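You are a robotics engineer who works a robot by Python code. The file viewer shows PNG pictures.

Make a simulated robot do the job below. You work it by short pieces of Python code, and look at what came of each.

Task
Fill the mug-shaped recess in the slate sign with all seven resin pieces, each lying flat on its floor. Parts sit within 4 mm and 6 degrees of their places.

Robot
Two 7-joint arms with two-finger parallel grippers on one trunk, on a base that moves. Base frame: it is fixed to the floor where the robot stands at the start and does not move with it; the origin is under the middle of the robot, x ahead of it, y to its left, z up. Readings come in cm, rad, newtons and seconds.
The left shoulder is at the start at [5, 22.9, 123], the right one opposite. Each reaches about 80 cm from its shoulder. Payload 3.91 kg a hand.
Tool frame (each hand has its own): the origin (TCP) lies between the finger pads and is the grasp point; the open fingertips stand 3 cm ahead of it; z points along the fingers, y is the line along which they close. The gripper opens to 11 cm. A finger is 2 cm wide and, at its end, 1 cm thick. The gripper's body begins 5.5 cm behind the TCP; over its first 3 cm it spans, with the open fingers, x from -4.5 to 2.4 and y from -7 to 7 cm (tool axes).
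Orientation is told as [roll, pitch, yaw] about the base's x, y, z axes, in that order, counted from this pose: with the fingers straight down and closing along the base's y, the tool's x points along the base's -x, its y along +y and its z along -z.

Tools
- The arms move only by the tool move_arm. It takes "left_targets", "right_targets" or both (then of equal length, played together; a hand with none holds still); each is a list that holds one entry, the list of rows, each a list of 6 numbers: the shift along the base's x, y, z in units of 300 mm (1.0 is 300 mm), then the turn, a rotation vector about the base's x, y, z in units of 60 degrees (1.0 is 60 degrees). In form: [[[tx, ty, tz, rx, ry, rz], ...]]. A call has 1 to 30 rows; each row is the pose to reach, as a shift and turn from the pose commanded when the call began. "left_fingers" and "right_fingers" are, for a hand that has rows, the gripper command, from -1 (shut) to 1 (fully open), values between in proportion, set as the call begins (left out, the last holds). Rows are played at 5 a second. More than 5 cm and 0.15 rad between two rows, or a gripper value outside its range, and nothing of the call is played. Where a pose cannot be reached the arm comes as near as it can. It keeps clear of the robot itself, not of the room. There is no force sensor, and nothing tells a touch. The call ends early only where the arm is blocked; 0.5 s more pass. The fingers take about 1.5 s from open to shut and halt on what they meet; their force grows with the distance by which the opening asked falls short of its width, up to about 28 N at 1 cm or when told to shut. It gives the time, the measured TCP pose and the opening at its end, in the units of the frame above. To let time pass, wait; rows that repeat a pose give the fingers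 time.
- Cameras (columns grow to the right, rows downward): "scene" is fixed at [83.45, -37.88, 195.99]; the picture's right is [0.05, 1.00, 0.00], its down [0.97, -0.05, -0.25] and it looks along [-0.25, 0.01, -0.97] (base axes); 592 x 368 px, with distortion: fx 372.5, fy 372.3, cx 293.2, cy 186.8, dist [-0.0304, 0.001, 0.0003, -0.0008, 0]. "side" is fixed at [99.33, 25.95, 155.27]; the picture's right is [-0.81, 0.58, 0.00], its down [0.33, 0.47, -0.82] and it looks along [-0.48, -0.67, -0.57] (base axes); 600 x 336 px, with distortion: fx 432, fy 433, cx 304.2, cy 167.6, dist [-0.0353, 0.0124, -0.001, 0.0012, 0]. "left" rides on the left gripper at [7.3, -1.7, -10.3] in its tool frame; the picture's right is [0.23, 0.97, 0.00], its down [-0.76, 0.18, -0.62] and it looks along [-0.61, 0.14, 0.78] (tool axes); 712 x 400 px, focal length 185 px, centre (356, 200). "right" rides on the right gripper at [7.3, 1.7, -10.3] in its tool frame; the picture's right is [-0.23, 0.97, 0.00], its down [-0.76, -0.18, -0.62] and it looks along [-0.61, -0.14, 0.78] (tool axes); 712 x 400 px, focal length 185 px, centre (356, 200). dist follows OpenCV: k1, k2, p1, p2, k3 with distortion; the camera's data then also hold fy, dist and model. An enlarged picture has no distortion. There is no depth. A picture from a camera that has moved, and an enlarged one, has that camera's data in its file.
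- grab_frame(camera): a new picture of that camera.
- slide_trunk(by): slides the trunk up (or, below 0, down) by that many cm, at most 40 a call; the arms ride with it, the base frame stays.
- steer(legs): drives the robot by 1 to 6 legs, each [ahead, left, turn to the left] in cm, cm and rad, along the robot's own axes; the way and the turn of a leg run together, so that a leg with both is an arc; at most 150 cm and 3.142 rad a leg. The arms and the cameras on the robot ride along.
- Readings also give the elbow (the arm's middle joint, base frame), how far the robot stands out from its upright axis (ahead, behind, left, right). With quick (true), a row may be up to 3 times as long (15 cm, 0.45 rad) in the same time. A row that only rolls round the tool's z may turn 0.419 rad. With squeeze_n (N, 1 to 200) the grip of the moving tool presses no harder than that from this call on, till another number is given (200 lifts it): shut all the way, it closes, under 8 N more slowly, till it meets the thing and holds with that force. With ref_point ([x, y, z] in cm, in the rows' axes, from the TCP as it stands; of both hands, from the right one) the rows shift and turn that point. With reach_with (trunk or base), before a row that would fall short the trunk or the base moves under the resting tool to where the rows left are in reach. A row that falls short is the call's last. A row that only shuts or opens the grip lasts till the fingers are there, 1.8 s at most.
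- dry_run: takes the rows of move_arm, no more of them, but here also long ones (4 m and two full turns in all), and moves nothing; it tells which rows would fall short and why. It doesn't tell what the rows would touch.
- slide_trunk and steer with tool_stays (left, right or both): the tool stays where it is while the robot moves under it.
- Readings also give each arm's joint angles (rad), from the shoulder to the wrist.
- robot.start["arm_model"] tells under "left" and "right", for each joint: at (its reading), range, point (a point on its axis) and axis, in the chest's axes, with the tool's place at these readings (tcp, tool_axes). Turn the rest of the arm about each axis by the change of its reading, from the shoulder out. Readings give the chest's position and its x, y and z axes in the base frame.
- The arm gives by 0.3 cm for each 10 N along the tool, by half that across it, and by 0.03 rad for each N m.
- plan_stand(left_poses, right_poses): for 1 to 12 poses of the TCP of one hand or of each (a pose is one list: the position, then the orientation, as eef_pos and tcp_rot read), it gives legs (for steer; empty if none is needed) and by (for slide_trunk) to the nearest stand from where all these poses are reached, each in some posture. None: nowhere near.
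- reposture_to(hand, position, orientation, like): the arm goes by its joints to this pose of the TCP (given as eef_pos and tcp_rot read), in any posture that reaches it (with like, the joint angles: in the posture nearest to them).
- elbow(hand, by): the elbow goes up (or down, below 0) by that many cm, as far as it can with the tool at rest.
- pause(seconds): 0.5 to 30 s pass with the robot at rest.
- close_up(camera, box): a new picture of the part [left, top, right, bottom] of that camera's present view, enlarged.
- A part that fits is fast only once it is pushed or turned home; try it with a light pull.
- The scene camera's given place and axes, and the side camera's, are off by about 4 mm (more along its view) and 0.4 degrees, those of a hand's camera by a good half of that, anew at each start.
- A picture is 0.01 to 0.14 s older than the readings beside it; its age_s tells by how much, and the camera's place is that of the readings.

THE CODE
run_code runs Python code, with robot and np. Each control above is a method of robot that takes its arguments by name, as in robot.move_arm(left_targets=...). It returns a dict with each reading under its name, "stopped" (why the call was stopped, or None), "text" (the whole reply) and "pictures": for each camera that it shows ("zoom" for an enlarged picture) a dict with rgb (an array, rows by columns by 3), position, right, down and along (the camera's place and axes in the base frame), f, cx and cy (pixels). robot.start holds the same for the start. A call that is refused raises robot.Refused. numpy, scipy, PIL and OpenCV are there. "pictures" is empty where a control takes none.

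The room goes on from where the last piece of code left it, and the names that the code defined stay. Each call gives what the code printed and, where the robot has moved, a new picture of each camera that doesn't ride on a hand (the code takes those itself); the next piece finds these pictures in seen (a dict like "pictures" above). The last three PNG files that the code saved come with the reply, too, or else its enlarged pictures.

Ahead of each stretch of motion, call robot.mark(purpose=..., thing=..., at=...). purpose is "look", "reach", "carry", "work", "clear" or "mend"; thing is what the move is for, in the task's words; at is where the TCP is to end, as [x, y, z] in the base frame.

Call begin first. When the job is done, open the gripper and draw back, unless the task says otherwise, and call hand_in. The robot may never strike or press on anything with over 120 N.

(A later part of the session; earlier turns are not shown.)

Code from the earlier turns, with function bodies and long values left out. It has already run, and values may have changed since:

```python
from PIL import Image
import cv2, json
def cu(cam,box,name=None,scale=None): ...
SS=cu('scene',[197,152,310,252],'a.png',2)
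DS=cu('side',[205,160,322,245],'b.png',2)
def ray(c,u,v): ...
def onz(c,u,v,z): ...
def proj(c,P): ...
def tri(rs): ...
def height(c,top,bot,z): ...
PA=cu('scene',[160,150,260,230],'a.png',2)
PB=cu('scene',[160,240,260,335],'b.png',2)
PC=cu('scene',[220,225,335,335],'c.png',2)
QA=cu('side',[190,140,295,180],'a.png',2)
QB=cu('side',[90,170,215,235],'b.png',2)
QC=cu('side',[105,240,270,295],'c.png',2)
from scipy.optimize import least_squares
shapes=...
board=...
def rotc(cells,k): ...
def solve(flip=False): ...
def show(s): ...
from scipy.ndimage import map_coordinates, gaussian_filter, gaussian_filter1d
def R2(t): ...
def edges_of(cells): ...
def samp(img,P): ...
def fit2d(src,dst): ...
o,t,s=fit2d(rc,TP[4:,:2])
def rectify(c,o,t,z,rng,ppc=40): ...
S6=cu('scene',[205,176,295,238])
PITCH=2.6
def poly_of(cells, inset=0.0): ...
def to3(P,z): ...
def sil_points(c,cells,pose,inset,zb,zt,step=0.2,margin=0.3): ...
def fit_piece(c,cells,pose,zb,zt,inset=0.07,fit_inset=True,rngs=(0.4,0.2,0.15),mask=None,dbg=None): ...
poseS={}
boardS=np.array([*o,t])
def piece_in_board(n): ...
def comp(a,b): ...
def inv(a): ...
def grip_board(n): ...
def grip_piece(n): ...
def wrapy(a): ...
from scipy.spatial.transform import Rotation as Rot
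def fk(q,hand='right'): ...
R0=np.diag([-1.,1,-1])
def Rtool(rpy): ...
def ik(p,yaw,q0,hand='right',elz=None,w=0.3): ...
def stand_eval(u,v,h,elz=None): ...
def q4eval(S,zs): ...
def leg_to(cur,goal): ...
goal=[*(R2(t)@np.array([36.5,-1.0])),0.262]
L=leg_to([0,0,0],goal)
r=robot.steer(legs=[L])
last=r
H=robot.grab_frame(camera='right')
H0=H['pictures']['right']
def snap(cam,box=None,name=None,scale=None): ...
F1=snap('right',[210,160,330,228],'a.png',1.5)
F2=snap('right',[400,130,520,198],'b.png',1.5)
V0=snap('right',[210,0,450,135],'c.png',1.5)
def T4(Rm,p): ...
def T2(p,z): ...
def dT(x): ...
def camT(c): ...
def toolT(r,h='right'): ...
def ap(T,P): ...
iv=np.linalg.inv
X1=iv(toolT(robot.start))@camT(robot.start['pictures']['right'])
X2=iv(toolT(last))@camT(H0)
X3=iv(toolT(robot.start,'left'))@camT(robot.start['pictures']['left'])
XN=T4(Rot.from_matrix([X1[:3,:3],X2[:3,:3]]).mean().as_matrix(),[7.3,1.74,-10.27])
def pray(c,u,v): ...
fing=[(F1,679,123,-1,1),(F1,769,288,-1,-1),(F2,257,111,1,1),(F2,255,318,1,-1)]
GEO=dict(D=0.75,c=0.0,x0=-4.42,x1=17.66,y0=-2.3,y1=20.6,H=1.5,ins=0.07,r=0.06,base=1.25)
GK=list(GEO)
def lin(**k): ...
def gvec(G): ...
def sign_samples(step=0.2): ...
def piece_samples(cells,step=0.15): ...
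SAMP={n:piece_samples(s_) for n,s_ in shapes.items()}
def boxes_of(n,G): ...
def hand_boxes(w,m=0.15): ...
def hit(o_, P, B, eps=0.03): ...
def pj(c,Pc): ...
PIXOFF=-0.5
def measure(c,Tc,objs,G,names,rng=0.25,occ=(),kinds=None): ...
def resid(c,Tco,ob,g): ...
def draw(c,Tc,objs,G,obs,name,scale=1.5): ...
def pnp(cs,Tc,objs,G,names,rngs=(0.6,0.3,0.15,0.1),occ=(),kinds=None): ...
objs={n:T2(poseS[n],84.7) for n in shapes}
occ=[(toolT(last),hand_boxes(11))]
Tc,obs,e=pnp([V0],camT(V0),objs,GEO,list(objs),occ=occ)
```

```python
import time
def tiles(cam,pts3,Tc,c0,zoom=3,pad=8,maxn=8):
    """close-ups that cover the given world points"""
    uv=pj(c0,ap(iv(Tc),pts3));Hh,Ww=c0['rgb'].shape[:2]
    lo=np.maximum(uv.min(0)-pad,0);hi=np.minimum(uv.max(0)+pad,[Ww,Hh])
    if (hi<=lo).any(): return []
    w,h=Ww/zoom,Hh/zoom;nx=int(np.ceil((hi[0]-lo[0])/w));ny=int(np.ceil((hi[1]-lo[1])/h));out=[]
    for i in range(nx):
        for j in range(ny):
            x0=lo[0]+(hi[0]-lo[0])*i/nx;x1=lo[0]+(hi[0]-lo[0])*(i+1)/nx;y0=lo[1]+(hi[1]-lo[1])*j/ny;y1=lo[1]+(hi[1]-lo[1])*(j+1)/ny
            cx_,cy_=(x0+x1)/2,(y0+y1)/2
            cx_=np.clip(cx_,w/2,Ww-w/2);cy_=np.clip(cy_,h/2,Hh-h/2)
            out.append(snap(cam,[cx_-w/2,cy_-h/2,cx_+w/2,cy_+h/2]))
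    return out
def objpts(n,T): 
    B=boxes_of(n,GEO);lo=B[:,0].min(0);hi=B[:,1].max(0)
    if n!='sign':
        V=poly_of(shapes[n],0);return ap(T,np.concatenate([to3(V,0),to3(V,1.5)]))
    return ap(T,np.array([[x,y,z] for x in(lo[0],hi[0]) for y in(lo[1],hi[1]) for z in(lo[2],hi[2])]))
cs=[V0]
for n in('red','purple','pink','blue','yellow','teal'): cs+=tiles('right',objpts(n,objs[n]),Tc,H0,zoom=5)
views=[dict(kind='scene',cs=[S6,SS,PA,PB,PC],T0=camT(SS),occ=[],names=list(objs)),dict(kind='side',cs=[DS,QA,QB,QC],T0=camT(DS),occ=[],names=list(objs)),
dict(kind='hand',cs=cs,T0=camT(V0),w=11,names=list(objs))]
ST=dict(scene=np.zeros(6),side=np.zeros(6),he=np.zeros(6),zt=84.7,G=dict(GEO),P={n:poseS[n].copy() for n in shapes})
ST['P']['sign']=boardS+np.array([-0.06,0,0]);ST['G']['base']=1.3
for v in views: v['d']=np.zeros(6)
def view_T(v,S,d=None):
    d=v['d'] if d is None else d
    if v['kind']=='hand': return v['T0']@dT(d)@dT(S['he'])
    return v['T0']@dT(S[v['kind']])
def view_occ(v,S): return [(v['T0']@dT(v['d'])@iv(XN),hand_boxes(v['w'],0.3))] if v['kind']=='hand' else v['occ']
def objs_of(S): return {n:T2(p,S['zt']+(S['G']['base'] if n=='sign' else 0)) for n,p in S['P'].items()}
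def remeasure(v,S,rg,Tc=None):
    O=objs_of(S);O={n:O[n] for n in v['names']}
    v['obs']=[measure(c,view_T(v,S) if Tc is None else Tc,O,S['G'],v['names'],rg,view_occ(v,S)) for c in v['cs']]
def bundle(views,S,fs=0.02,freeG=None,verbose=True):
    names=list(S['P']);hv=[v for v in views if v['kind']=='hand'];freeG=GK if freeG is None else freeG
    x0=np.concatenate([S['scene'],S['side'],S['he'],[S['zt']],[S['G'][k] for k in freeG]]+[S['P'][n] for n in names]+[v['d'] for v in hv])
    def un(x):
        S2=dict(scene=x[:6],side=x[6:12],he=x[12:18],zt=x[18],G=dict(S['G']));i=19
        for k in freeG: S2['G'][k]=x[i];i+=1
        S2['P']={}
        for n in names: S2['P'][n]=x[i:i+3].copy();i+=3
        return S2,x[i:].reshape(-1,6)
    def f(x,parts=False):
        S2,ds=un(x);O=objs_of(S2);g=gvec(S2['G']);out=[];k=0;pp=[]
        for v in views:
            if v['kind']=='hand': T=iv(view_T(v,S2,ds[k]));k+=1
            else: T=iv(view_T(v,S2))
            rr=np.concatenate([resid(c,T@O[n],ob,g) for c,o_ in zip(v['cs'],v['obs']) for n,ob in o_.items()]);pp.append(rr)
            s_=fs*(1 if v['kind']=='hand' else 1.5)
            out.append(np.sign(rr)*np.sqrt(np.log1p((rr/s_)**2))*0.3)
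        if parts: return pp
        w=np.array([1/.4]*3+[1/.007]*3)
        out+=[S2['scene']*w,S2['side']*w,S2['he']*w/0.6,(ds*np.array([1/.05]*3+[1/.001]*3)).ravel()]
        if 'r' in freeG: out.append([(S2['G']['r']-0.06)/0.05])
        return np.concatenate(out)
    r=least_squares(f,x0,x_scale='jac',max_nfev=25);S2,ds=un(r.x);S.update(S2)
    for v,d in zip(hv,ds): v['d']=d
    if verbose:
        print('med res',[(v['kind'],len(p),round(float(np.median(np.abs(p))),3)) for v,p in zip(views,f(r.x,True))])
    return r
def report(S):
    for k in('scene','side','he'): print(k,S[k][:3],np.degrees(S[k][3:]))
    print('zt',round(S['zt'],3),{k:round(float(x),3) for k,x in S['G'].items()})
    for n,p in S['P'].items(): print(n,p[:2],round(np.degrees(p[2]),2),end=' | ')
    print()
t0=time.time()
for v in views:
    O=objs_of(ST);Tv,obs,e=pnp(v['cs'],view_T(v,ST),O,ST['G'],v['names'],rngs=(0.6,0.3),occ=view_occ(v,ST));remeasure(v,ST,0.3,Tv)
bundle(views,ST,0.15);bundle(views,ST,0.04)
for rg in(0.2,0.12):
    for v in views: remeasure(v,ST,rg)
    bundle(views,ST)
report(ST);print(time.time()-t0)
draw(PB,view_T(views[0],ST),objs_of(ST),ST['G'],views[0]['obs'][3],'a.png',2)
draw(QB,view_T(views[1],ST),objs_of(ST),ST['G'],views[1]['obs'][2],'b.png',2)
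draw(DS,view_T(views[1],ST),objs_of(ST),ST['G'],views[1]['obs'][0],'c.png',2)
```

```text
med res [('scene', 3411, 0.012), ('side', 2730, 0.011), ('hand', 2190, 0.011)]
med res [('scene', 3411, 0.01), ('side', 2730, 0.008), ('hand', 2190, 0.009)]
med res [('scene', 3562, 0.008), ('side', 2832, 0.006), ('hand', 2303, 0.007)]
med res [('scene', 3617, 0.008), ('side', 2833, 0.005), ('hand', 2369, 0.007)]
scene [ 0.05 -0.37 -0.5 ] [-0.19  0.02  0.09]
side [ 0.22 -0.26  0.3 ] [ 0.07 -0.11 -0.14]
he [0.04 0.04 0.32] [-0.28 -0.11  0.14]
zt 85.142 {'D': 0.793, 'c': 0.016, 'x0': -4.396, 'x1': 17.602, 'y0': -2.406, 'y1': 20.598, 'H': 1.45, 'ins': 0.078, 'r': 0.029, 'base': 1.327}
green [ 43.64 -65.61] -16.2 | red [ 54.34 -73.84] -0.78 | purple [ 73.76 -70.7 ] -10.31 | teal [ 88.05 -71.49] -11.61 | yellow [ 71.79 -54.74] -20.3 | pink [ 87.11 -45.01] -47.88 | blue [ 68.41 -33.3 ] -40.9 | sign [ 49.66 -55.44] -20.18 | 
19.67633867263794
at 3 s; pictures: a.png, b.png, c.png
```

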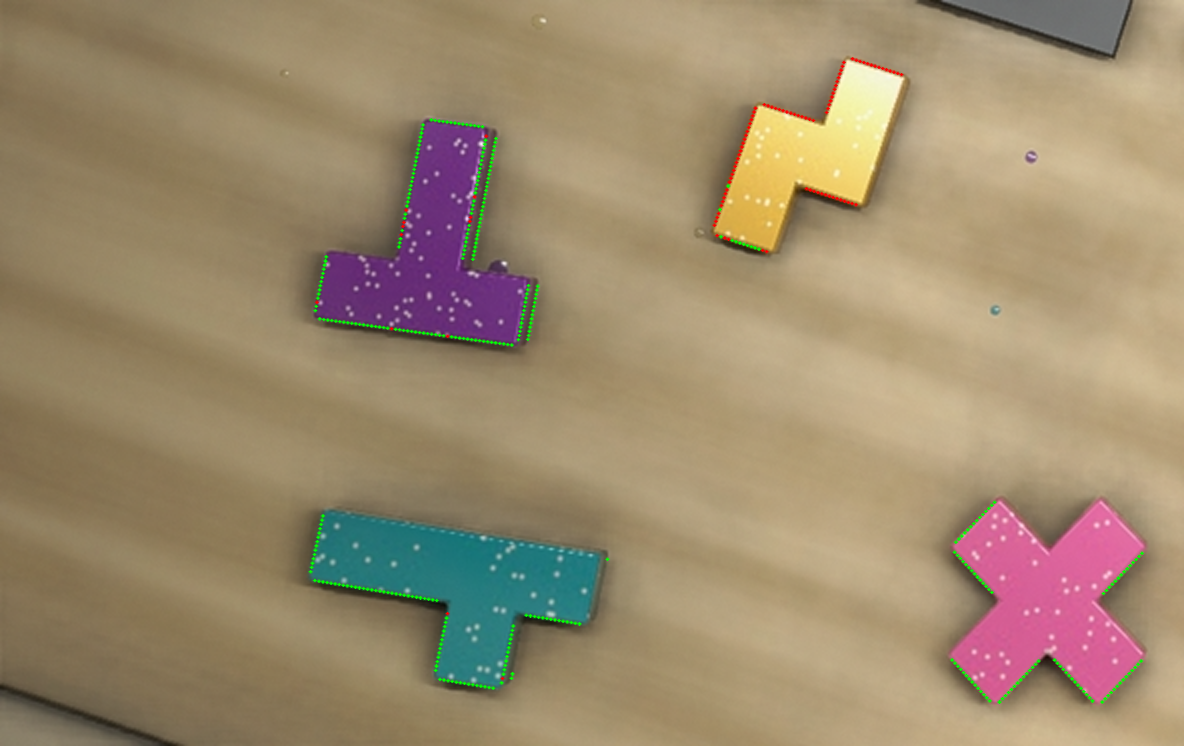

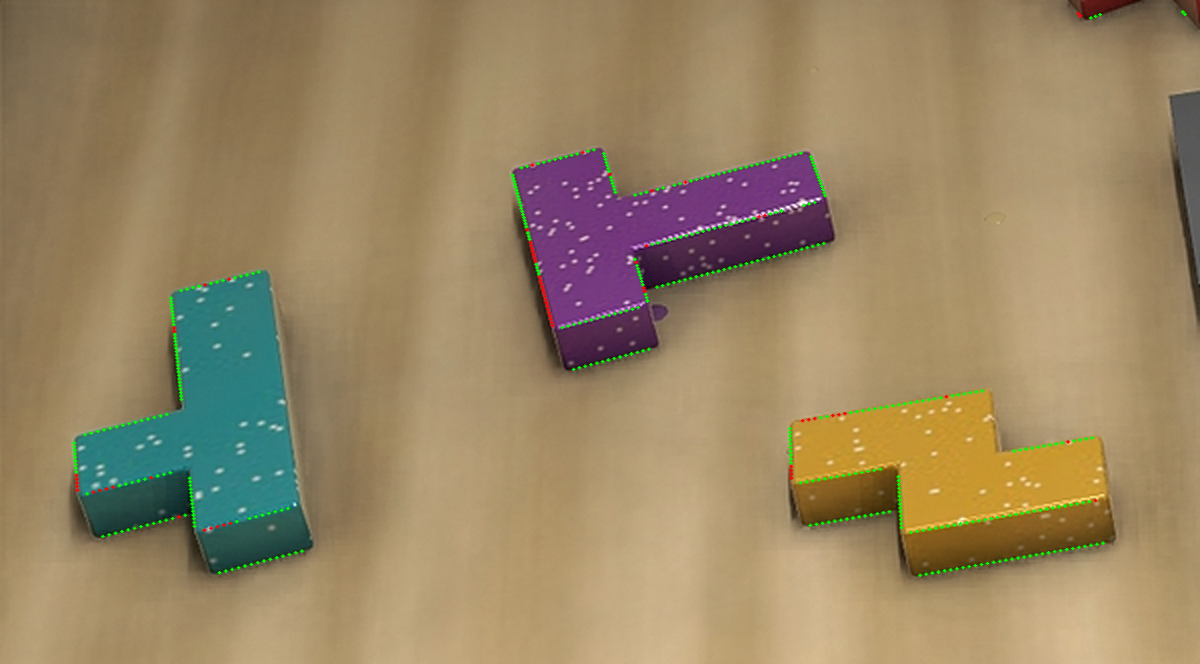

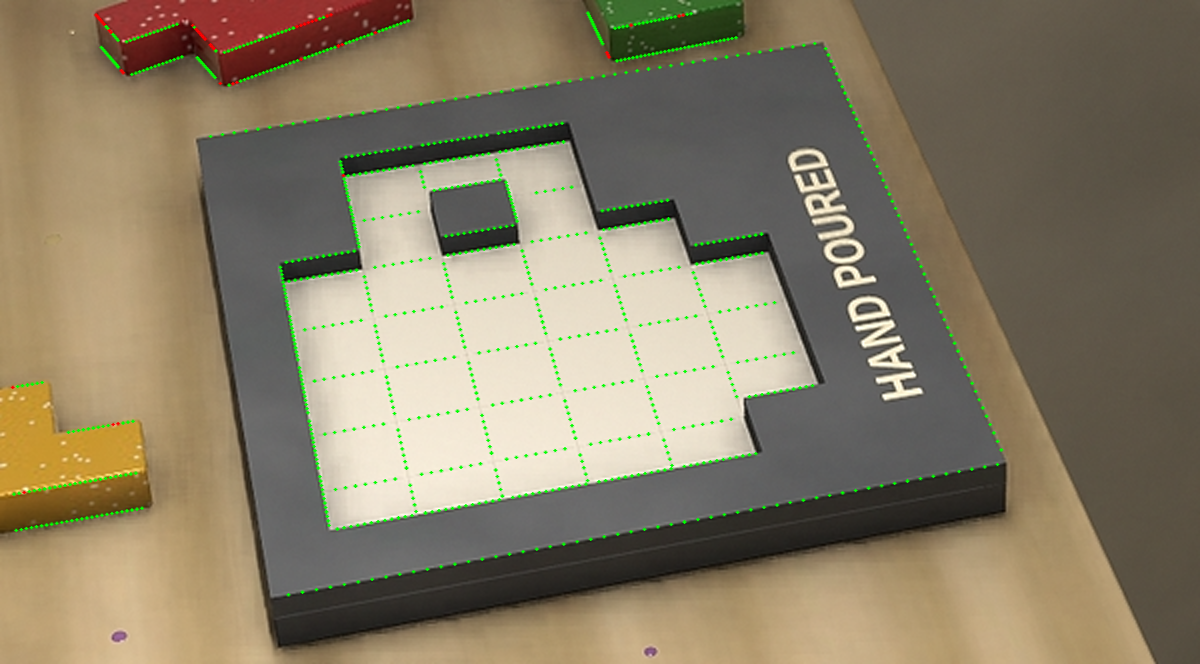

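```python
LOG=[]
def cur_pose(r=None):
    r=r or last;return np.array([*r['right_eef_pos'],r['right_tcp_rot'][2]])
def wr(a): return (a+np.pi)%(2*np.pi)-np.pi
def ease(s): return s*s*(3-2*s)*0.6+s*0.4
def rows_from(path,vmax=3.6,wmax=0.135,nmin=2,slow=None):
    """path: dense (N,4) offsets [dx,dy,dz,dyaw]; resample with easing"""
    d=np.diff(path,axis=0);vm=np.full(len(d),float(vmax)) if slow is None else slow
    cost=np.maximum(np.linalg.norm(d[:,:3],axis=1)/vm,np.abs(d[:,3])/wmax);S=np.concatenate([[0],np.cumsum(cost)])
    n=max(nmin,int(np.ceil(S[-1]))) 
    if n>=5:
        v=np.ones(n+2);v[0]=.4;v[1]=.8;v[-1]=.3;v[-2]=.7
        while v.sum()<S[-1]: v=np.insert(v,2,1.)
    else: v=np.ones(n)
    s=np.cumsum(v)/v.sum()*S[-1]
    return np.stack([np.interp(s,S,path[:,k]) for k in range(4)],1)
def play(rows,w=None,tilt=None,**kw):
    global last
    R_=[[float(a[0]/30),float(a[1]/30),float(a[2]/30),0.,0.,float(a[3]/(np.pi/3))] for a in rows]
    if tilt is not None:
        for i,(a,row) in enumerate(zip(rows,R_)):
            rv=(Rot.from_rotvec(np.array([*tilt,0])*(i+1)/len(rows))*Rot.from_rotvec([0,0,a[3]])).as_rotvec()/(np.pi/3);row[3:]=[float(x) for x in rv]
    if w is not None: kw['right_fingers']=float(np.clip(w/5.5-1,-1,1))
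    r=robot.move_arm(right_targets=[R_],**kw);last=r;LOG.append((np.array(rows[-1]),r))
    print('t',r['time_s'],'pos',r['right_eef_pos'],'rot',r['right_tcp_rot'],'w',r['right_grip_width'],'q',r['right_joint angles'],'el',r['right_elbow'],'chest z',r['chest position'][2],'stopped',r['stopped'])
    if r['stopped']: print(r['text'])
    return r
def line(d,n=50): return np.outer(np.linspace(0,1,n),d)
def grip_world(n,S=ST): return comp(S['P'][n],grip_piece(n))
g=grip_world('teal');c=cur_pose()
d=np.array([g[0]-c[0],g[1]-c[1],92.6-c[2],wrapy(g[2])-c[3]]);rows=rows_from(line(d));print(g,d,len(rows))
print(robot.dry_run(right_targets=[[[d[0]/30,d[1]/30,d[2]/30,0,0,d[3]/(np.pi/3)],[d[0]/30,d[1]/30,(d[2]-4)/30,0,0,d[3]/(np.pi/3)]]])['text'])
robot.mark(purpose='reach',thing='teal resin piece',at=[float(g[0]),float(g[1]),88.9])
play(rows,w=4.4)
H1=snap('right',None,'a.png',1.5)
```

```text
[ 90.11 -67.93  -8.06] [ 18.82 -24.24 -22.35  -2.03] 18
every row is in reach
t 6.8 pos [90.1, -67.79, 92.62] rot [0.001, -0.001, -1.775] w 4.36 q [0.778, 1.189, -0.689, 0.817, -1.855, 1.477, -1.592] el [61.54, -59.33, 115.29] chest z 123.07 stopped None
at 7 s; pictures: scene, side, a.png
```

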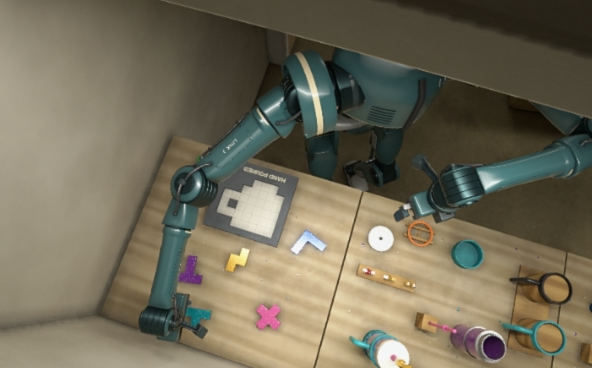

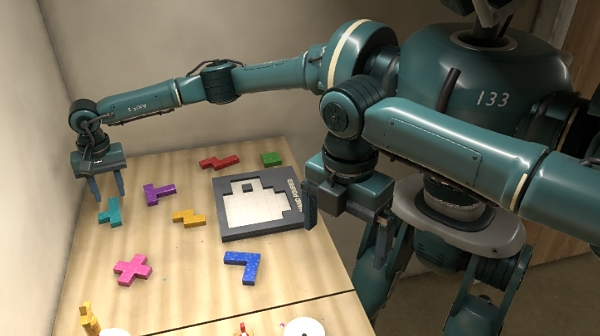

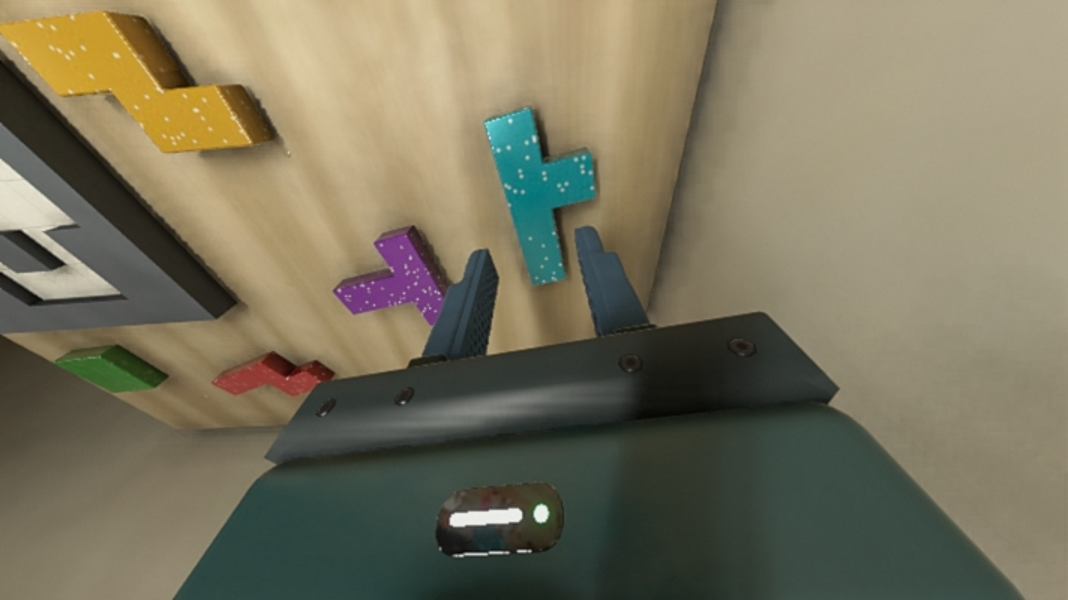

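```python
def hand_view(names,zooms,extra=()):
    c0=snap('right');v=dict(kind='hand',T0=camT(c0),w=last['right_grip_width'],names=list(names),d=np.zeros(6),c0=c0,r=last)
    O=objs_of(ST);T=view_T(v,ST);v['cs']=[]
    for n,z in zooms.items(): v['cs']+=tiles('right',objpts(n,O[n]),T,c0,zoom=z)
    return v
v=hand_view(list(ST['P']),dict(teal=3,purple=5,yellow=3,red=6,green=6,sign=2))
O=objs_of(ST);Tv,obs,e=pnp(v['cs'],view_T(v,ST),O,ST['G'],v['names'],rngs=(0.6,0.3,0.15),occ=view_occ(v,ST));remeasure(v,ST,0.15,Tv)
print(e,Tv[:3,3]-view_T(v,ST)[:3,3],np.degrees(Rot.from_matrix(Tv[:3,:3]@view_T(v,ST)[:3,:3].T).as_rotvec()))
views.append(v);bundle(views,ST,0.1);bundle(views,ST);report(ST)
for v_ in views[2:]: print(v_['d'][:3],v_['d'][3:]*1000)
draw(v['cs'][0],view_T(v,ST),objs_of(ST),ST['G'],v['obs'][0],'a.png')
F3=snap('right',[295,135,415,203],'b.png',1.5)
print(iv(toolT(last))@v['T0'])
DF=snap('side',[60,160,160,230],'c.png',2)
```

```text
0.011208930276182645 [0.11 0.17 0.14] [ 0.03 -0.17  0.06]
med res [('scene', 3617, 0.01), ('side', 2833, 0.009), ('hand', 2369, 0.01), ('hand', 2616, 0.013)]
med res [('scene', 3617, 0.008), ('side', 2833, 0.006), ('hand', 2369, 0.007), ('hand', 2616, 0.009)]
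scene [-0.11 -0.37 -0.47] [-0.15  0.08  0.12]
side [ 0.21 -0.28  0.37] [ 0.07 -0.07 -0.12]
he [-0.01 -0.02  0.24] [-0.24 -0.06  0.2 ]
zt 85.106 {'D': 0.787, 'c': 0.018, 'x0': -4.402, 'x1': 17.606, 'y0': -2.409, 'y1': 20.599, 'H': 1.437, 'ins': 0.079, 'r': 0.018, 'base': 1.32}
green [ 43.51 -65.63] -16.21 | red [ 54.21 -73.85] -0.84 | purple [ 73.63 -70.74] -10.35 | teal [ 87.94 -71.54] -11.57 | yellow [ 71.67 -54.78] -20.36 | pink [ 87.01 -45.06] -47.93 | blue [ 68.31 -33.32] -40.96 | sign [ 49.54 -55.46] -20.22 | 
[ 0.   -0.03  0.05] [-0.83 -0.77  0.13]
[-0.    0.03 -0.04] [0.59 0.71 0.06]
[[ -0.23  -0.76  -0.61   7.39]
 [  0.97  -0.18  -0.14   1.54]
 [  0.    -0.62   0.78 -10.16]
 [  0.     0.     0.     1.  ]]
at 7 s; pictures: a.png, b.png, c.png
```

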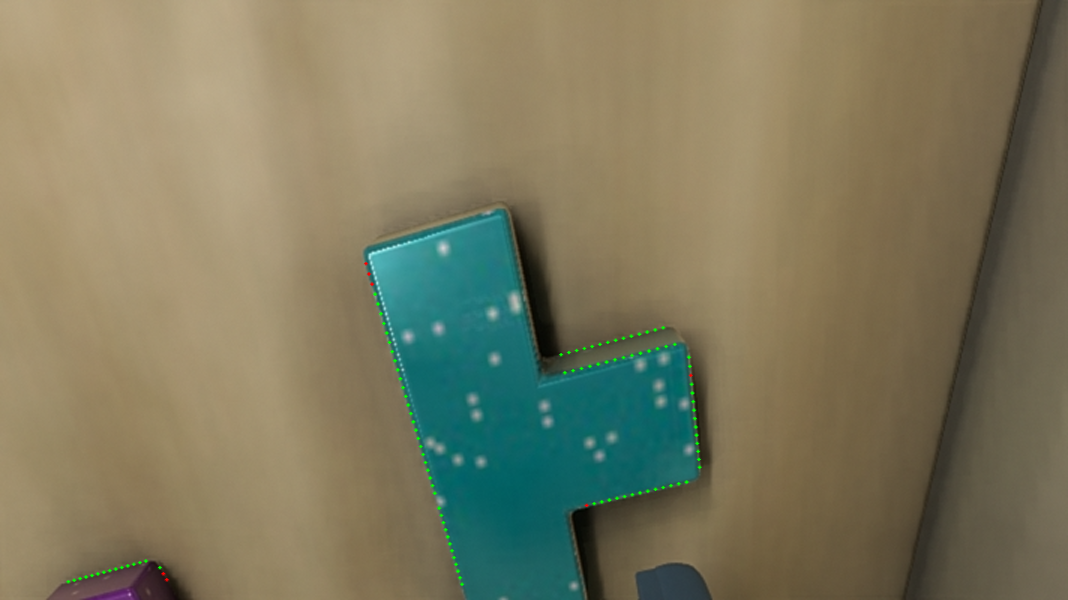

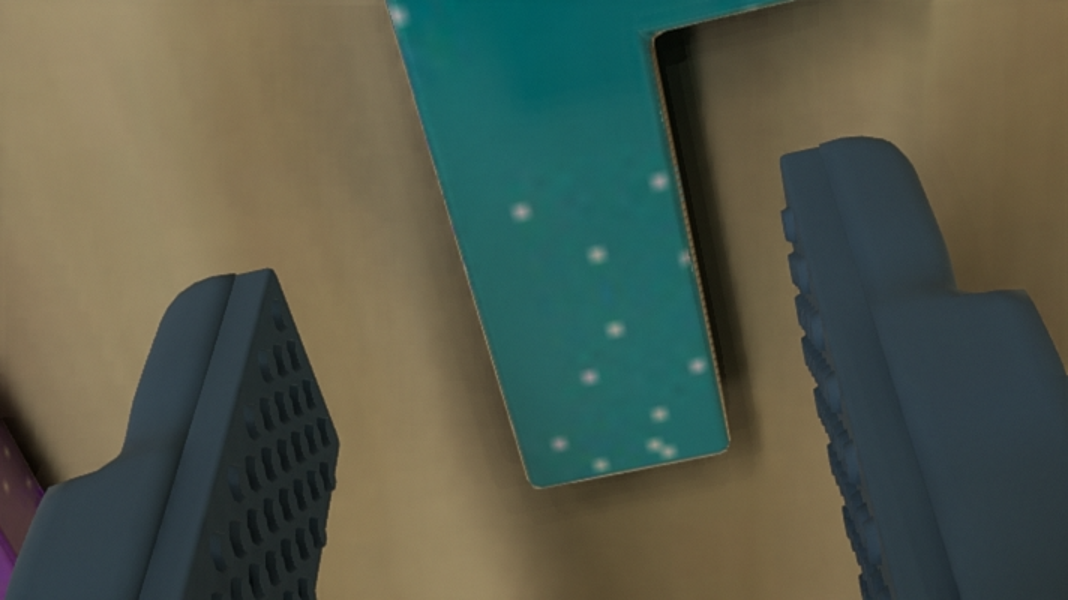

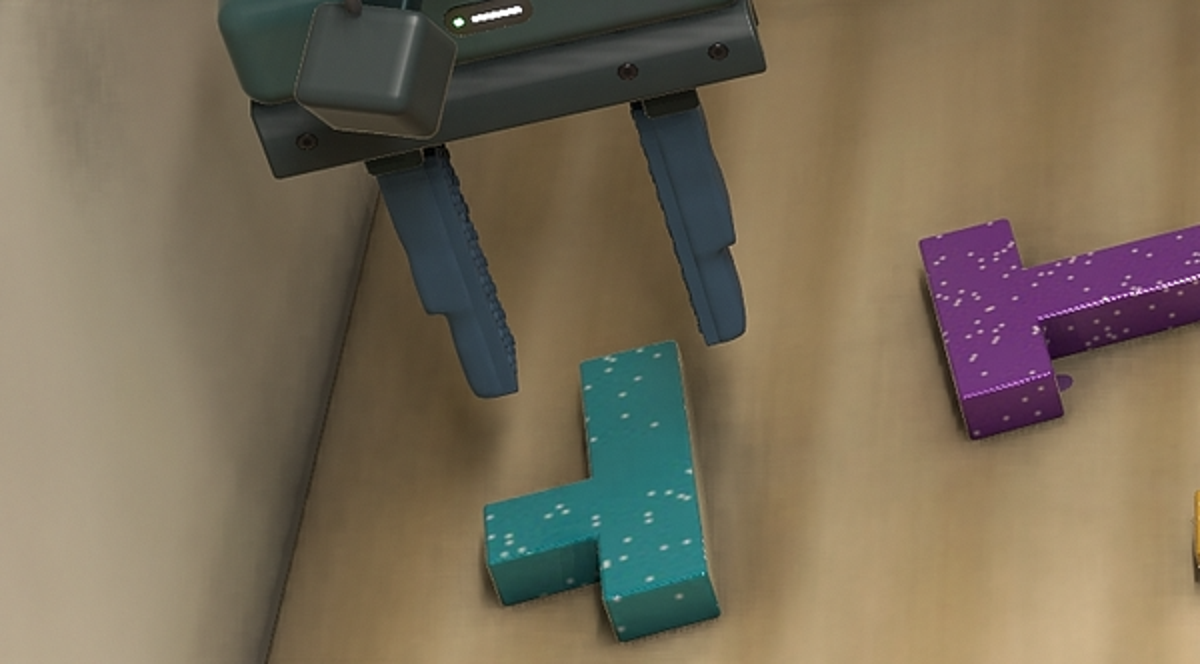

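```python
def wray(T,c,u,v):
    d=T[:3,:3]@pray(c,u,v);return T[:3,3],d/np.linalg.norm(d)
np.set_printoptions(precision=3)
Th=view_T(views[-1],ST);Ts=view_T(views[1],ST);XH=XN@dT(ST['he']);Ttool=Th@iv(XH);print('tool by vision',Ttool[:3,3],Rot.from_matrix(Ttool[:3,:3]@R0).as_euler('xyz'))
for a,b in(((779,156),(519,391)),((273,267),(708,346))):
    p,e=tri([wray(Th,F3,a[0]/1.5,a[1]/1.5),wray(Ts,DF,b[0]/2,b[1]/2)]);print(p,e,ap(iv(Ttool),p))
fing2=[(F1,679,123,11.01),(F1,769,288,11.01),(F2,257,111,11.01),(F2,255,318,11.01),(F3,273,267,4.36),(F3,340,443,4.36),(F3,779,156,4.36)]
for zz in(2.9,3.0,3.1):
  print(zz)
  for c,u,v_,w in fing2:
    d=XH[:3,:3]@pray(c,u/1.5,v_/1.5);o_=XH[:3,3];p=o_+d*(zz-o_[2])/d[2];print(p,round(abs(p[1])-w/2,3),end=' ')
  print()
```

```text
tool by vision [ 89.914 -67.687  92.581] [-0.001 -0.004 -1.773]
[ 92.359 -67.133  89.743] [np.float64(0.015906901510309157), np.float64(0.015906901510343255)] [1.047 2.285 2.832]
[ 87.928 -66.261  89.687] [np.float64(0.02659238225869705), np.float64(0.026592382258713788)] [ 1.01  -2.231  2.891]
2.9
[ 1.012 -5.531  2.9  ] 0.026 [-0.917 -5.531  2.9  ] 0.026 [1.017 5.631 2.9  ] 0.126 [-0.923  5.627  2.9  ] 0.122 [ 1.021 -2.208  2.9  ] 0.028 [-0.909 -2.208  2.9  ] 0.028 [1.017 2.304 2.9  ] 0.124 
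3.0
[ 0.964 -5.587  3.   ] 0.082 [-0.979 -5.587  3.   ] 0.082 [0.97  5.661 3.   ] 0.156 [-0.986  5.658  3.   ] 0.153 [ 0.973 -2.238  3.   ] 0.058 [-0.972 -2.238  3.   ] 0.058 [0.969 2.309 3.   ] 0.129 
3.1
[ 0.917 -5.642  3.1  ] 0.137 [-1.041 -5.642  3.1  ] 0.137 [0.922 5.692 3.1  ] 0.187 [-1.048  5.688  3.1  ] 0.183 [ 0.926 -2.268  3.1  ] 0.088 [-1.034 -2.268  3.1  ] 0.088 [0.922 2.314 3.1  ] 0.134
at 7 s; pictures: none, as the robot has not moved
```

```python
XF=T4(np.eye(3),[-0.05,-0.048,0.08])@XH
def pose4(T):
    e=Rot.from_matrix(T[:3,:3]@R0).as_euler('xyz');return np.array([*T[:3,3],e[2]]),e[:2]
cp,tl=pose4(Th@iv(XF));g=grip_world('teal');DEPTH=0.65
zg=ST['zt']+1.44-DEPTH+3
d=np.array([g[0]-cp[0],g[1]-cp[1],zg-cp[2],wr(g[2]-cp[3])]);print(cp,d)
def descend_rows(d,fr=(0.3,0.65,0.9,1.0),lat=(0.6,1,1,1)):
    return [np.array([d[0]*l,d[1]*l,d[2]*f,d[3]*l]) for f,l in zip(fr,lat)]
play(descend_rows(d))
def fit_obj(cs,Tc,objs,G,n,rngs=(0.3,0.15,0.1),occ=(),dof=(0,1,5),prior=None):
    """fit pose of object n about its centroid; dof indexes x,y,z,rx,ry,rz in its own axes"""
    objs=dict(objs);cen=T4(np.eye(3),[*((np.mean(shapes[n],0)+.5)*PITCH),0.7]);T0=objs[n];x=np.zeros(len(dof));g=gvec(G)
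    multi=isinstance(Tc,list);CT=[(c,T,oc) for cc,T,oc in zip(cs,Tc,occ) for c in cc] if multi else [(c,Tc,occ) for c in cs]
    def mk(x):
        y=np.zeros(6);y[list(dof)]=x;return T0@cen@dT(y)@iv(cen)
    pw=np.zeros(len(dof)) if prior is None else np.array(prior)
    for rg in rngs:
        objs[n]=mk(x);obs=[measure(c,T,objs,G,[n],rg,oc) for c,T,oc in CT]
        def f(x):
            To=mk(x);return np.concatenate([resid(c,iv(T)@To,o_[n],g) for (c,T,oc),o_ in zip(CT,obs) if n in o_]+[x*(pw+1e-3)])
        r=least_squares(f,x,loss='cauchy',f_scale=max(0.015,rg/6));x=r.x
    return mk(x),obs,np.median(np.abs(r.fun)),len(r.fun)
v=hand_view(list(ST['P']),dict(teal=4,purple=4,yellow=2.5,red=6,green=6,sign=2))
O=objs_of(ST);Tv,obs,e=pnp(v['cs'],view_T(v,ST),O,ST['G'],v['names'],rngs=(0.4,0.2,0.1),occ=view_occ(v,ST));remeasure(v,ST,0.12,Tv);views.append(v)
cp,tl=pose4(Tv@iv(XF));print(e,cp,tl,'err',cp[:2]-g[:2],cp[2]-zg,wr(cp[3]-g[2]))
Image.fromarray(v['c0']['rgb']).save('a.png')
```

```text
[ 89.971 -67.648  92.66   -1.773] [ 0.02  -0.332 -3.765  0.001]
t 7.9 pos [90.09, -68.21, 88.77] rot [0.001, -0.001, -1.775] w 4.36 q [0.773, 1.119, -0.707, 0.689, -1.868, 1.4, -1.658] el [62.27, -58.29, 113.58] chest z 123.07 stopped None
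0.012708068707731873 [ 90.043 -68.112  88.91   -1.773] [-0.001 -0.004] err [ 0.052 -0.132] 0.013897659855885536 -9.878493958836998e-06
at 8 s; pictures: scene, side, a.png
```

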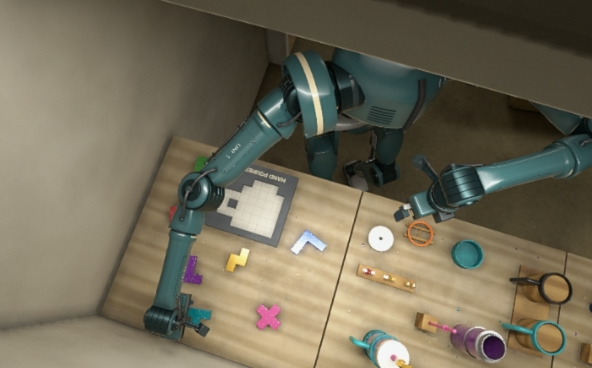

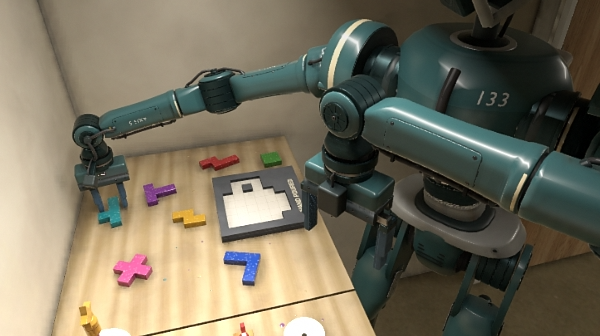

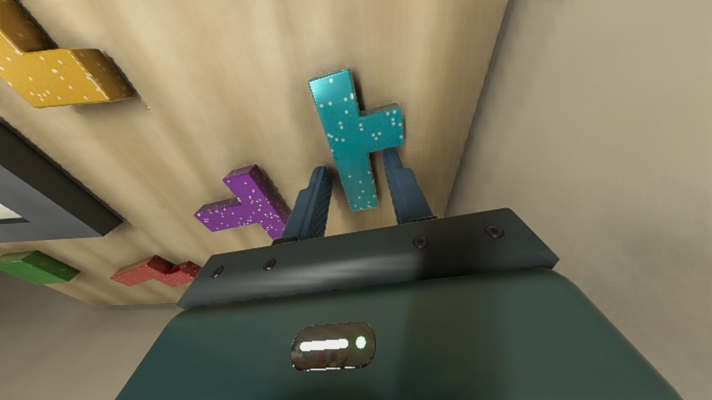

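```python
play([np.zeros(4)],w=1.4)
def locate(names_fixed,zooms,O,rngs=(0.4,0.2,0.1),extra_objs=None):
    c0=snap('right');T0=camT(c0)@dT(ST['he']);cs=[]
    for n,z in zooms.items(): cs+=tiles('right',objpts(n,O[n]),T0,c0,zoom=z)
    occ=[(T0@iv(XF),hand_boxes(last['right_grip_width'],0.2))]
    Tv,obs,e=pnp(cs,T0,O,ST['G'],names_fixed,rngs=rngs,occ=occ)
    occ=[(Tv@iv(XF),hand_boxes(last['right_grip_width'],0.2))]
    return dict(T=Tv,cs=cs,obs=obs,e=e,occ=occ,c0=c0,T0=T0)
O=objs_of(ST)
Lc=locate([n for n in O if n!='teal'],dict(teal=4,purple=4,yellow=2.5,red=6,green=6,sign=2),O)
cp,tl=pose4(Lc['T']@iv(XF));print(Lc['e'],cp,tl)
def rel(T): return np.concatenate([T[:3,3],np.degrees(Rot.from_matrix(T[:3,:3]).as_rotvec())])
def nominal_in_hand(n,depth=DEPTH):
    gp=grip_piece(n);return iv(T4(Rtool([0,0,gp[2]]),[gp[0],gp[1],1.44-depth+3]))
def inhand_err(n,Tih):
    # displacement of the piece from its nominal seat, at the grip centre, tool axes
    E=Tih@iv(nominal_in_hand(n));p=np.array([0,0,3.]);return np.concatenate([ap(E,p)-p,np.degrees(Rot.from_matrix(E[:3,:3]).as_rotvec())])
for dof in((0,1,5),(0,1,2,3,4,5)):
    To,obs,e,k=fit_obj(Lc['cs'],Lc['T'],O,ST['G'],'teal',occ=Lc['occ'],dof=dof);print(e,k,inhand_err('teal',XF@iv(Lc['T'])@To))
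    if len(dof)==3: IH=XF@iv(Lc['T'])@To
O['teal']=To;draw(Lc['cs'][0],Lc['T'],O,ST['G'],obs[0],'a.png');draw(Lc['cs'][1],Lc['T'],O,ST['G'],obs[1],'b.png')
DF=snap('side',[70,180,160,236],'c.png',2)
```

```text
t 8.7 pos [90.08, -68.21, 88.74] rot [0.001, -0.003, -1.775] w 2.44 q [0.771, 1.119, -0.707, 0.689, -1.868, 1.4, -1.658] el [62.27, -58.29, 113.58] chest z 123.07 stopped None
0.012202269146180028 [ 90.031 -68.104  88.883  -1.772] [-0.001 -0.005]
0.005402478847641146 199 [ 0.138  0.019 -0.014 -0.037  0.273 -0.66 ]
0.005178555664135948 202 [ 0.152  0.028 -0.036 -0.728  0.157 -0.684]
at 9 s; pictures: scene, side, a.png, b.png, c.png
```

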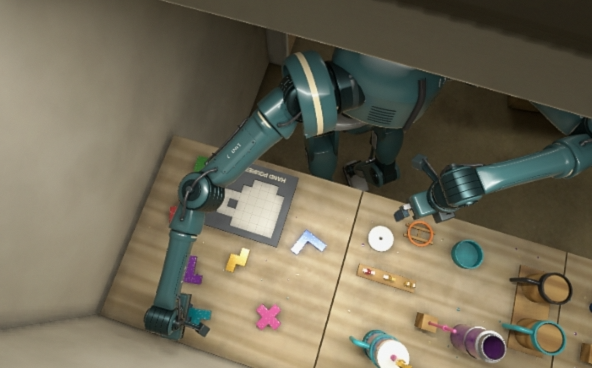

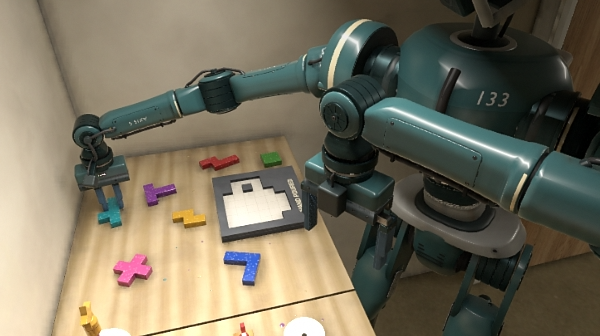

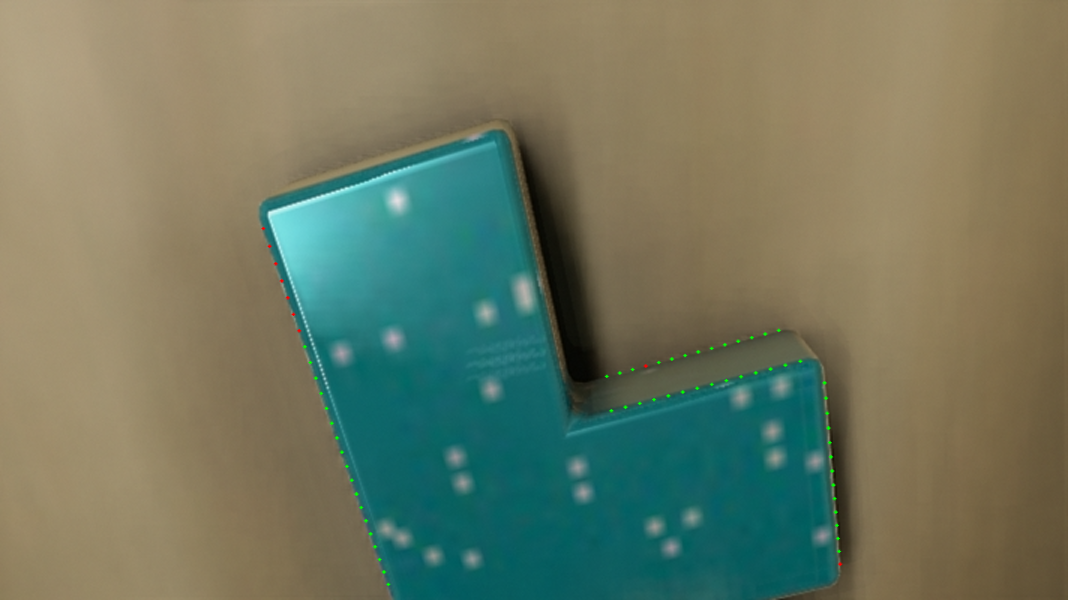

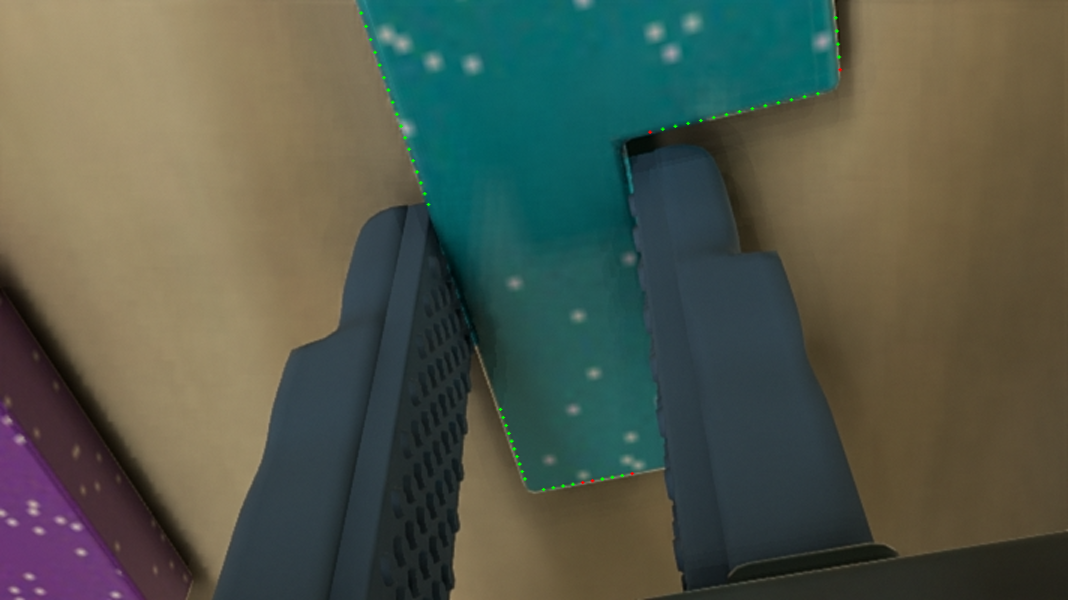

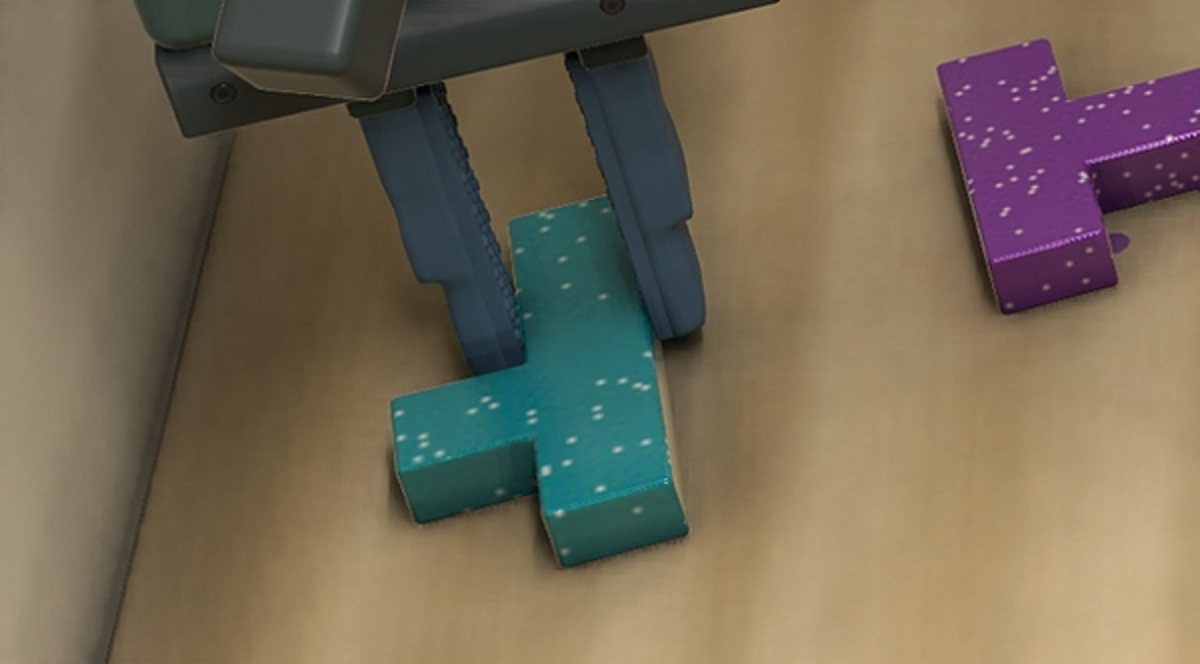

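```python
def target_piece(n,bias=(0,0),S=ST):
    p=piece_in_board(n).copy();p[:2]+=bias;return T2(comp(S['P']['sign'],p),S['zt']+S['G']['base'])
tp,_=pose4(target_piece('teal')@iv(IH));print(tp)
robot.mark(purpose='carry',thing='teal resin piece',at=[float(x) for x in tp[:3]])
play([np.array([0,0,z,0]) for z in(0.8,2.4,4.0,4.8)])
last=robot.steer(legs=[[-4.1,4.3,0.0]]);print(last['text'])
c1=snap('right');cp,_=pose4(camT(c1)@dT(ST['he'])@iv(XF));cr=cur_pose();print(cp,cr)
cp[:3]=(cp[:3]+cr[:3]+[0,0,0.1])/2
d=np.array([tp[0]-cp[0],tp[1]-cp[1],tp[2]+0.8+0.7-cp[2],wr(tp[3]-cp[3])]);print(d)
def carry_path(d,up=0.0,n=200,rise=0.18,fall=0.2,lead=0.0):
    s=np.linspace(0,1,n);P=np.outer(s,d)
    sm=lambda x:np.clip(x,0,1)**2*(3-2*np.clip(x,0,1))
    L=np.linalg.norm(d[:2])
    h=np.clip((s-lead)/(0.93-lead),0,1);h=0.5*h+0.5*sm(h)
    P[:,0]=d[0]*h;P[:,1]=d[1]*h;P[:,3]=d[3]*h
    a=np.sin(np.clip(s/rise,0,1)*np.pi/2);b=1-np.sin(np.clip((1-s)/fall,0,1)*np.pi/2)
    P[:,2]=up*a+(d[2]-up)*b
    return P
rows=rows_from(carry_path(d),vmax=3.2,wmax=0.13);print(len(rows))
play(rows)
Image.fromarray(snap('right')['rgb']).save('a.png')
```

```text
[ 61.374 -41.787  90.202   2.777]
t 10.0 pos [90.15, -68.21, 93.77] rot [0.001, -0.003, -1.775] w 2.44 q [0.817, 1.192, -0.702, 0.801, -1.862, 1.499, -1.607] el [61.51, -59.09, 115.47] chest z 123.07 stopped None
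time_s: 11.5
left_eef_pos: [63.36, -4.41, 113.63]
left_tcp_rot: [0.0, 0.001, 0.259]
left_grip_width: 10.97
left_joint angles: [1.843, 0.204, -1.534, 1.813, -1.29, 1.593, -1.524]
left_elbow: [55.32, 24.61, 131.25]
right_eef_pos: [85.17, -65.35, 93.77]
right_tcp_rot: [0.001, -0.003, -1.775]
right_grip_width: 2.44
right_joint angles: [0.817, 1.192, -0.702, 0.799, -1.862, 1.499, -1.609]
right_elbow: [56.64, -56.1, 115.38]
trunk travel left (down, up): [-45.0, 5.3]
robot x, y, heading: [29.01, -10.75, 0.257]
stands out: [47.9, 29.5, 31.9, 72.0]
chest position: [28.83, -10.65, 123.06]
chest axes: [[0.967, 0.2548, -0.0002], [-0.2548, 0.967, 0.0002], [0.0003, -0.0001, 1.0]]
[ 85.098 -65.347  93.688  -1.773] [ 85.17  -65.35   93.77   -1.775]
[-23.76   23.562  -2.077  -1.733]
16
t 15.1 pos [61.12, -41.6, 91.68] rot [-0.001, -0.007, 2.782] w 2.44 q [0.264, 1.794, -0.925, 2.351, -1.897, 0.96, 1.368] el [47.06, -60.95, 128.38] chest z 123.06 stopped None
at 15 s; pictures: scene, side, a.png
```

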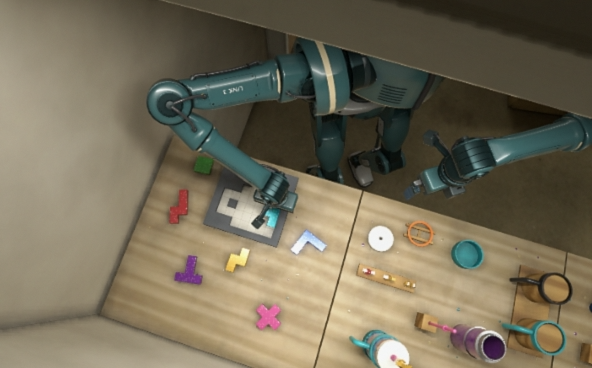

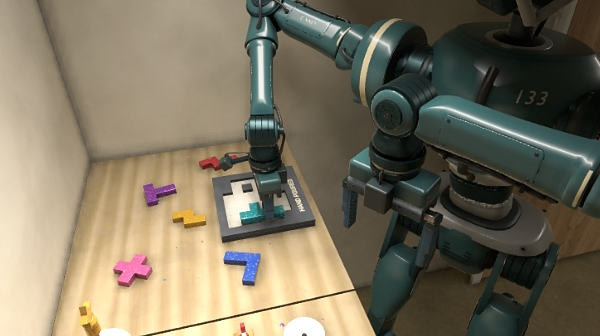

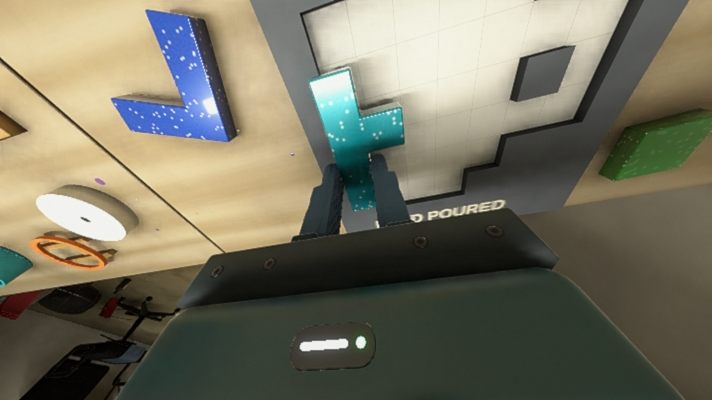

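```python
def hand_boxes_full(w,m=0.2):
    return np.concatenate([hand_boxes(w,m),[[[-4.7,-6,-13],[3.5,6,-8]],[[-4.5,-4.5,-24],[4.5,4.5,-12]],[[5.5,0,-13],[9.8,3.8,-8.6]],[[0,0,-16],[8,3,-12]]]])
FULL={k:robot.start['pictures'][k] for k in('scene','side')}
def fixed_tiles(k,pts,zoom=6):
    T=view_T(views[0 if k=='scene' else 1],ST);return tiles(k,pts,T,FULL[k],zoom=zoom,pad=4),T
placed={}
def world_objs():
    O=objs_of(ST);O.update(placed);return O
def survey(n,IH,dbg=True,fixed=('side','scene'),rngs=(0.5,0.25,0.12,0.1)):
    O=world_objs();c0=snap('right');T0=camT(c0)@dT(ST['he']);O[n]=T0@iv(XF)@IH
    csS=tiles('right',objpts('sign',O['sign']),T0,c0,zoom=2.4);csP=tiles('right',objpts(n,O[n]),T0,c0,zoom=4,pad=12)
    w=last['right_grip_width'];Tv=T0
    for rg in((0.5,0.25),(0.15,0.1)):
        occ=[(Tv@iv(XF),hand_boxes(w,0.2))];O[n]=Tv@iv(XF)@IH
        Tv,obsS,e=pnp(csS,Tv,O,ST['G'],['sign'],rngs=rg,occ=occ)
    Tt=Tv@iv(XF);O[n]=Tt@IH;occ=[(Tt,hand_boxes(w,0.1))];of=[(Tt,hand_boxes_full(w,0.15))]
    cp,tl=pose4(Tt);print('tool',cp,'tilt',tl,'res',round(e,4),sum(len(o_['sign']['I']) for o_ in obsS if 'sign' in o_))
    Tg=target_piece(n);gp=np.array([*grip_piece(n)[:2],0.])
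    def err(To):
        Ts_=objs_of(ST)['sign'];dp=Ts_[:3,:3].T@(ap(To,gp)-ap(Tg,gp));rv=Ts_[:3,:3].T@Rot.from_matrix(To[:3,:3]@Tg[:3,:3].T).as_rotvec()
        return np.concatenate([dp,np.degrees(rv)])
    print(' as gripped',err(O[n]))
    Th_,obs,e,k=fit_obj(csP,Tv,O,ST['G'],n,rngs=(0.25,0.12,0.08),occ=occ,dof=(0,1,2,3,4,5),prior=[0,0,0.3,1.5,1.5,0]);print(' hand only ',err(Th_),round(e,4),k)
    CS=[csP];TT=[Tv];OC=[occ];O[n]=Th_
    for k_ in fixed:
        cs_,T_=fixed_tiles(k_,objpts(n,Th_));CS.append(cs_);TT.append(T_);OC.append(of)
    To,obs,e,k=fit_obj(CS,TT,O,ST['G'],n,rngs=(0.2,0.12,0.08),occ=OC,dof=(0,1,2,3,4,5));print(' all cams  ',err(To),round(e,4),k,[len(o_[n]['I']) if n in o_ else 0 for o_ in obs])
    print(' in hand',inhand_err(n,iv(Tt)@To))
    O[n]=To
    if dbg:
        flat=[(c,T) for cc,T in zip(CS,TT) for c in cc];ims=[]
        for (c,T),o_ in zip(flat,obs):
            draw(c,T,O,ST['G'],o_,'tmp.png',1.0);ims.append(Image.open('tmp.png').copy())
        M=Image.new('RGB',(1424,400*((len(ims)+1)//2)))
        for i,im in enumerate(ims): M.paste(im,(712*(i%2),400*(i//2)))
        import os;os.remove('tmp.png');M.save('a.png')
    return dict(To=To,Th=Th_,Tt=Tt,Tv=Tv,err=err(To),errh=err(Th_),IH=iv(Tt)@To,csS=csS,obsS=obsS,T0=camT(c0),O=O,c0=c0,w=w)
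sv=survey('teal',IH)
draw(sv['csS'][1],sv['Tv'],sv['O'],ST['G'],sv['obsS'][1],'b.png')
```

```text
tool [ 61.274 -41.375  91.758   2.782] tilt [-0.002 -0.007] res 0.0026 1060
 as gripped [-0.243  0.358  1.556  0.085  0.106  0.265]
 hand only  [-0.242  0.341  1.521 -1.444  0.694  0.135] 0.0062 131
 all cams   [-0.216  0.347  1.599 -0.306  0.163  0.036] 0.0077 293 [66, 59, 162, 0]
 in hand [ 0.165  0.025 -0.058 -0.428  0.217 -0.43 ]
at 15 s; pictures: a.png, b.png
```

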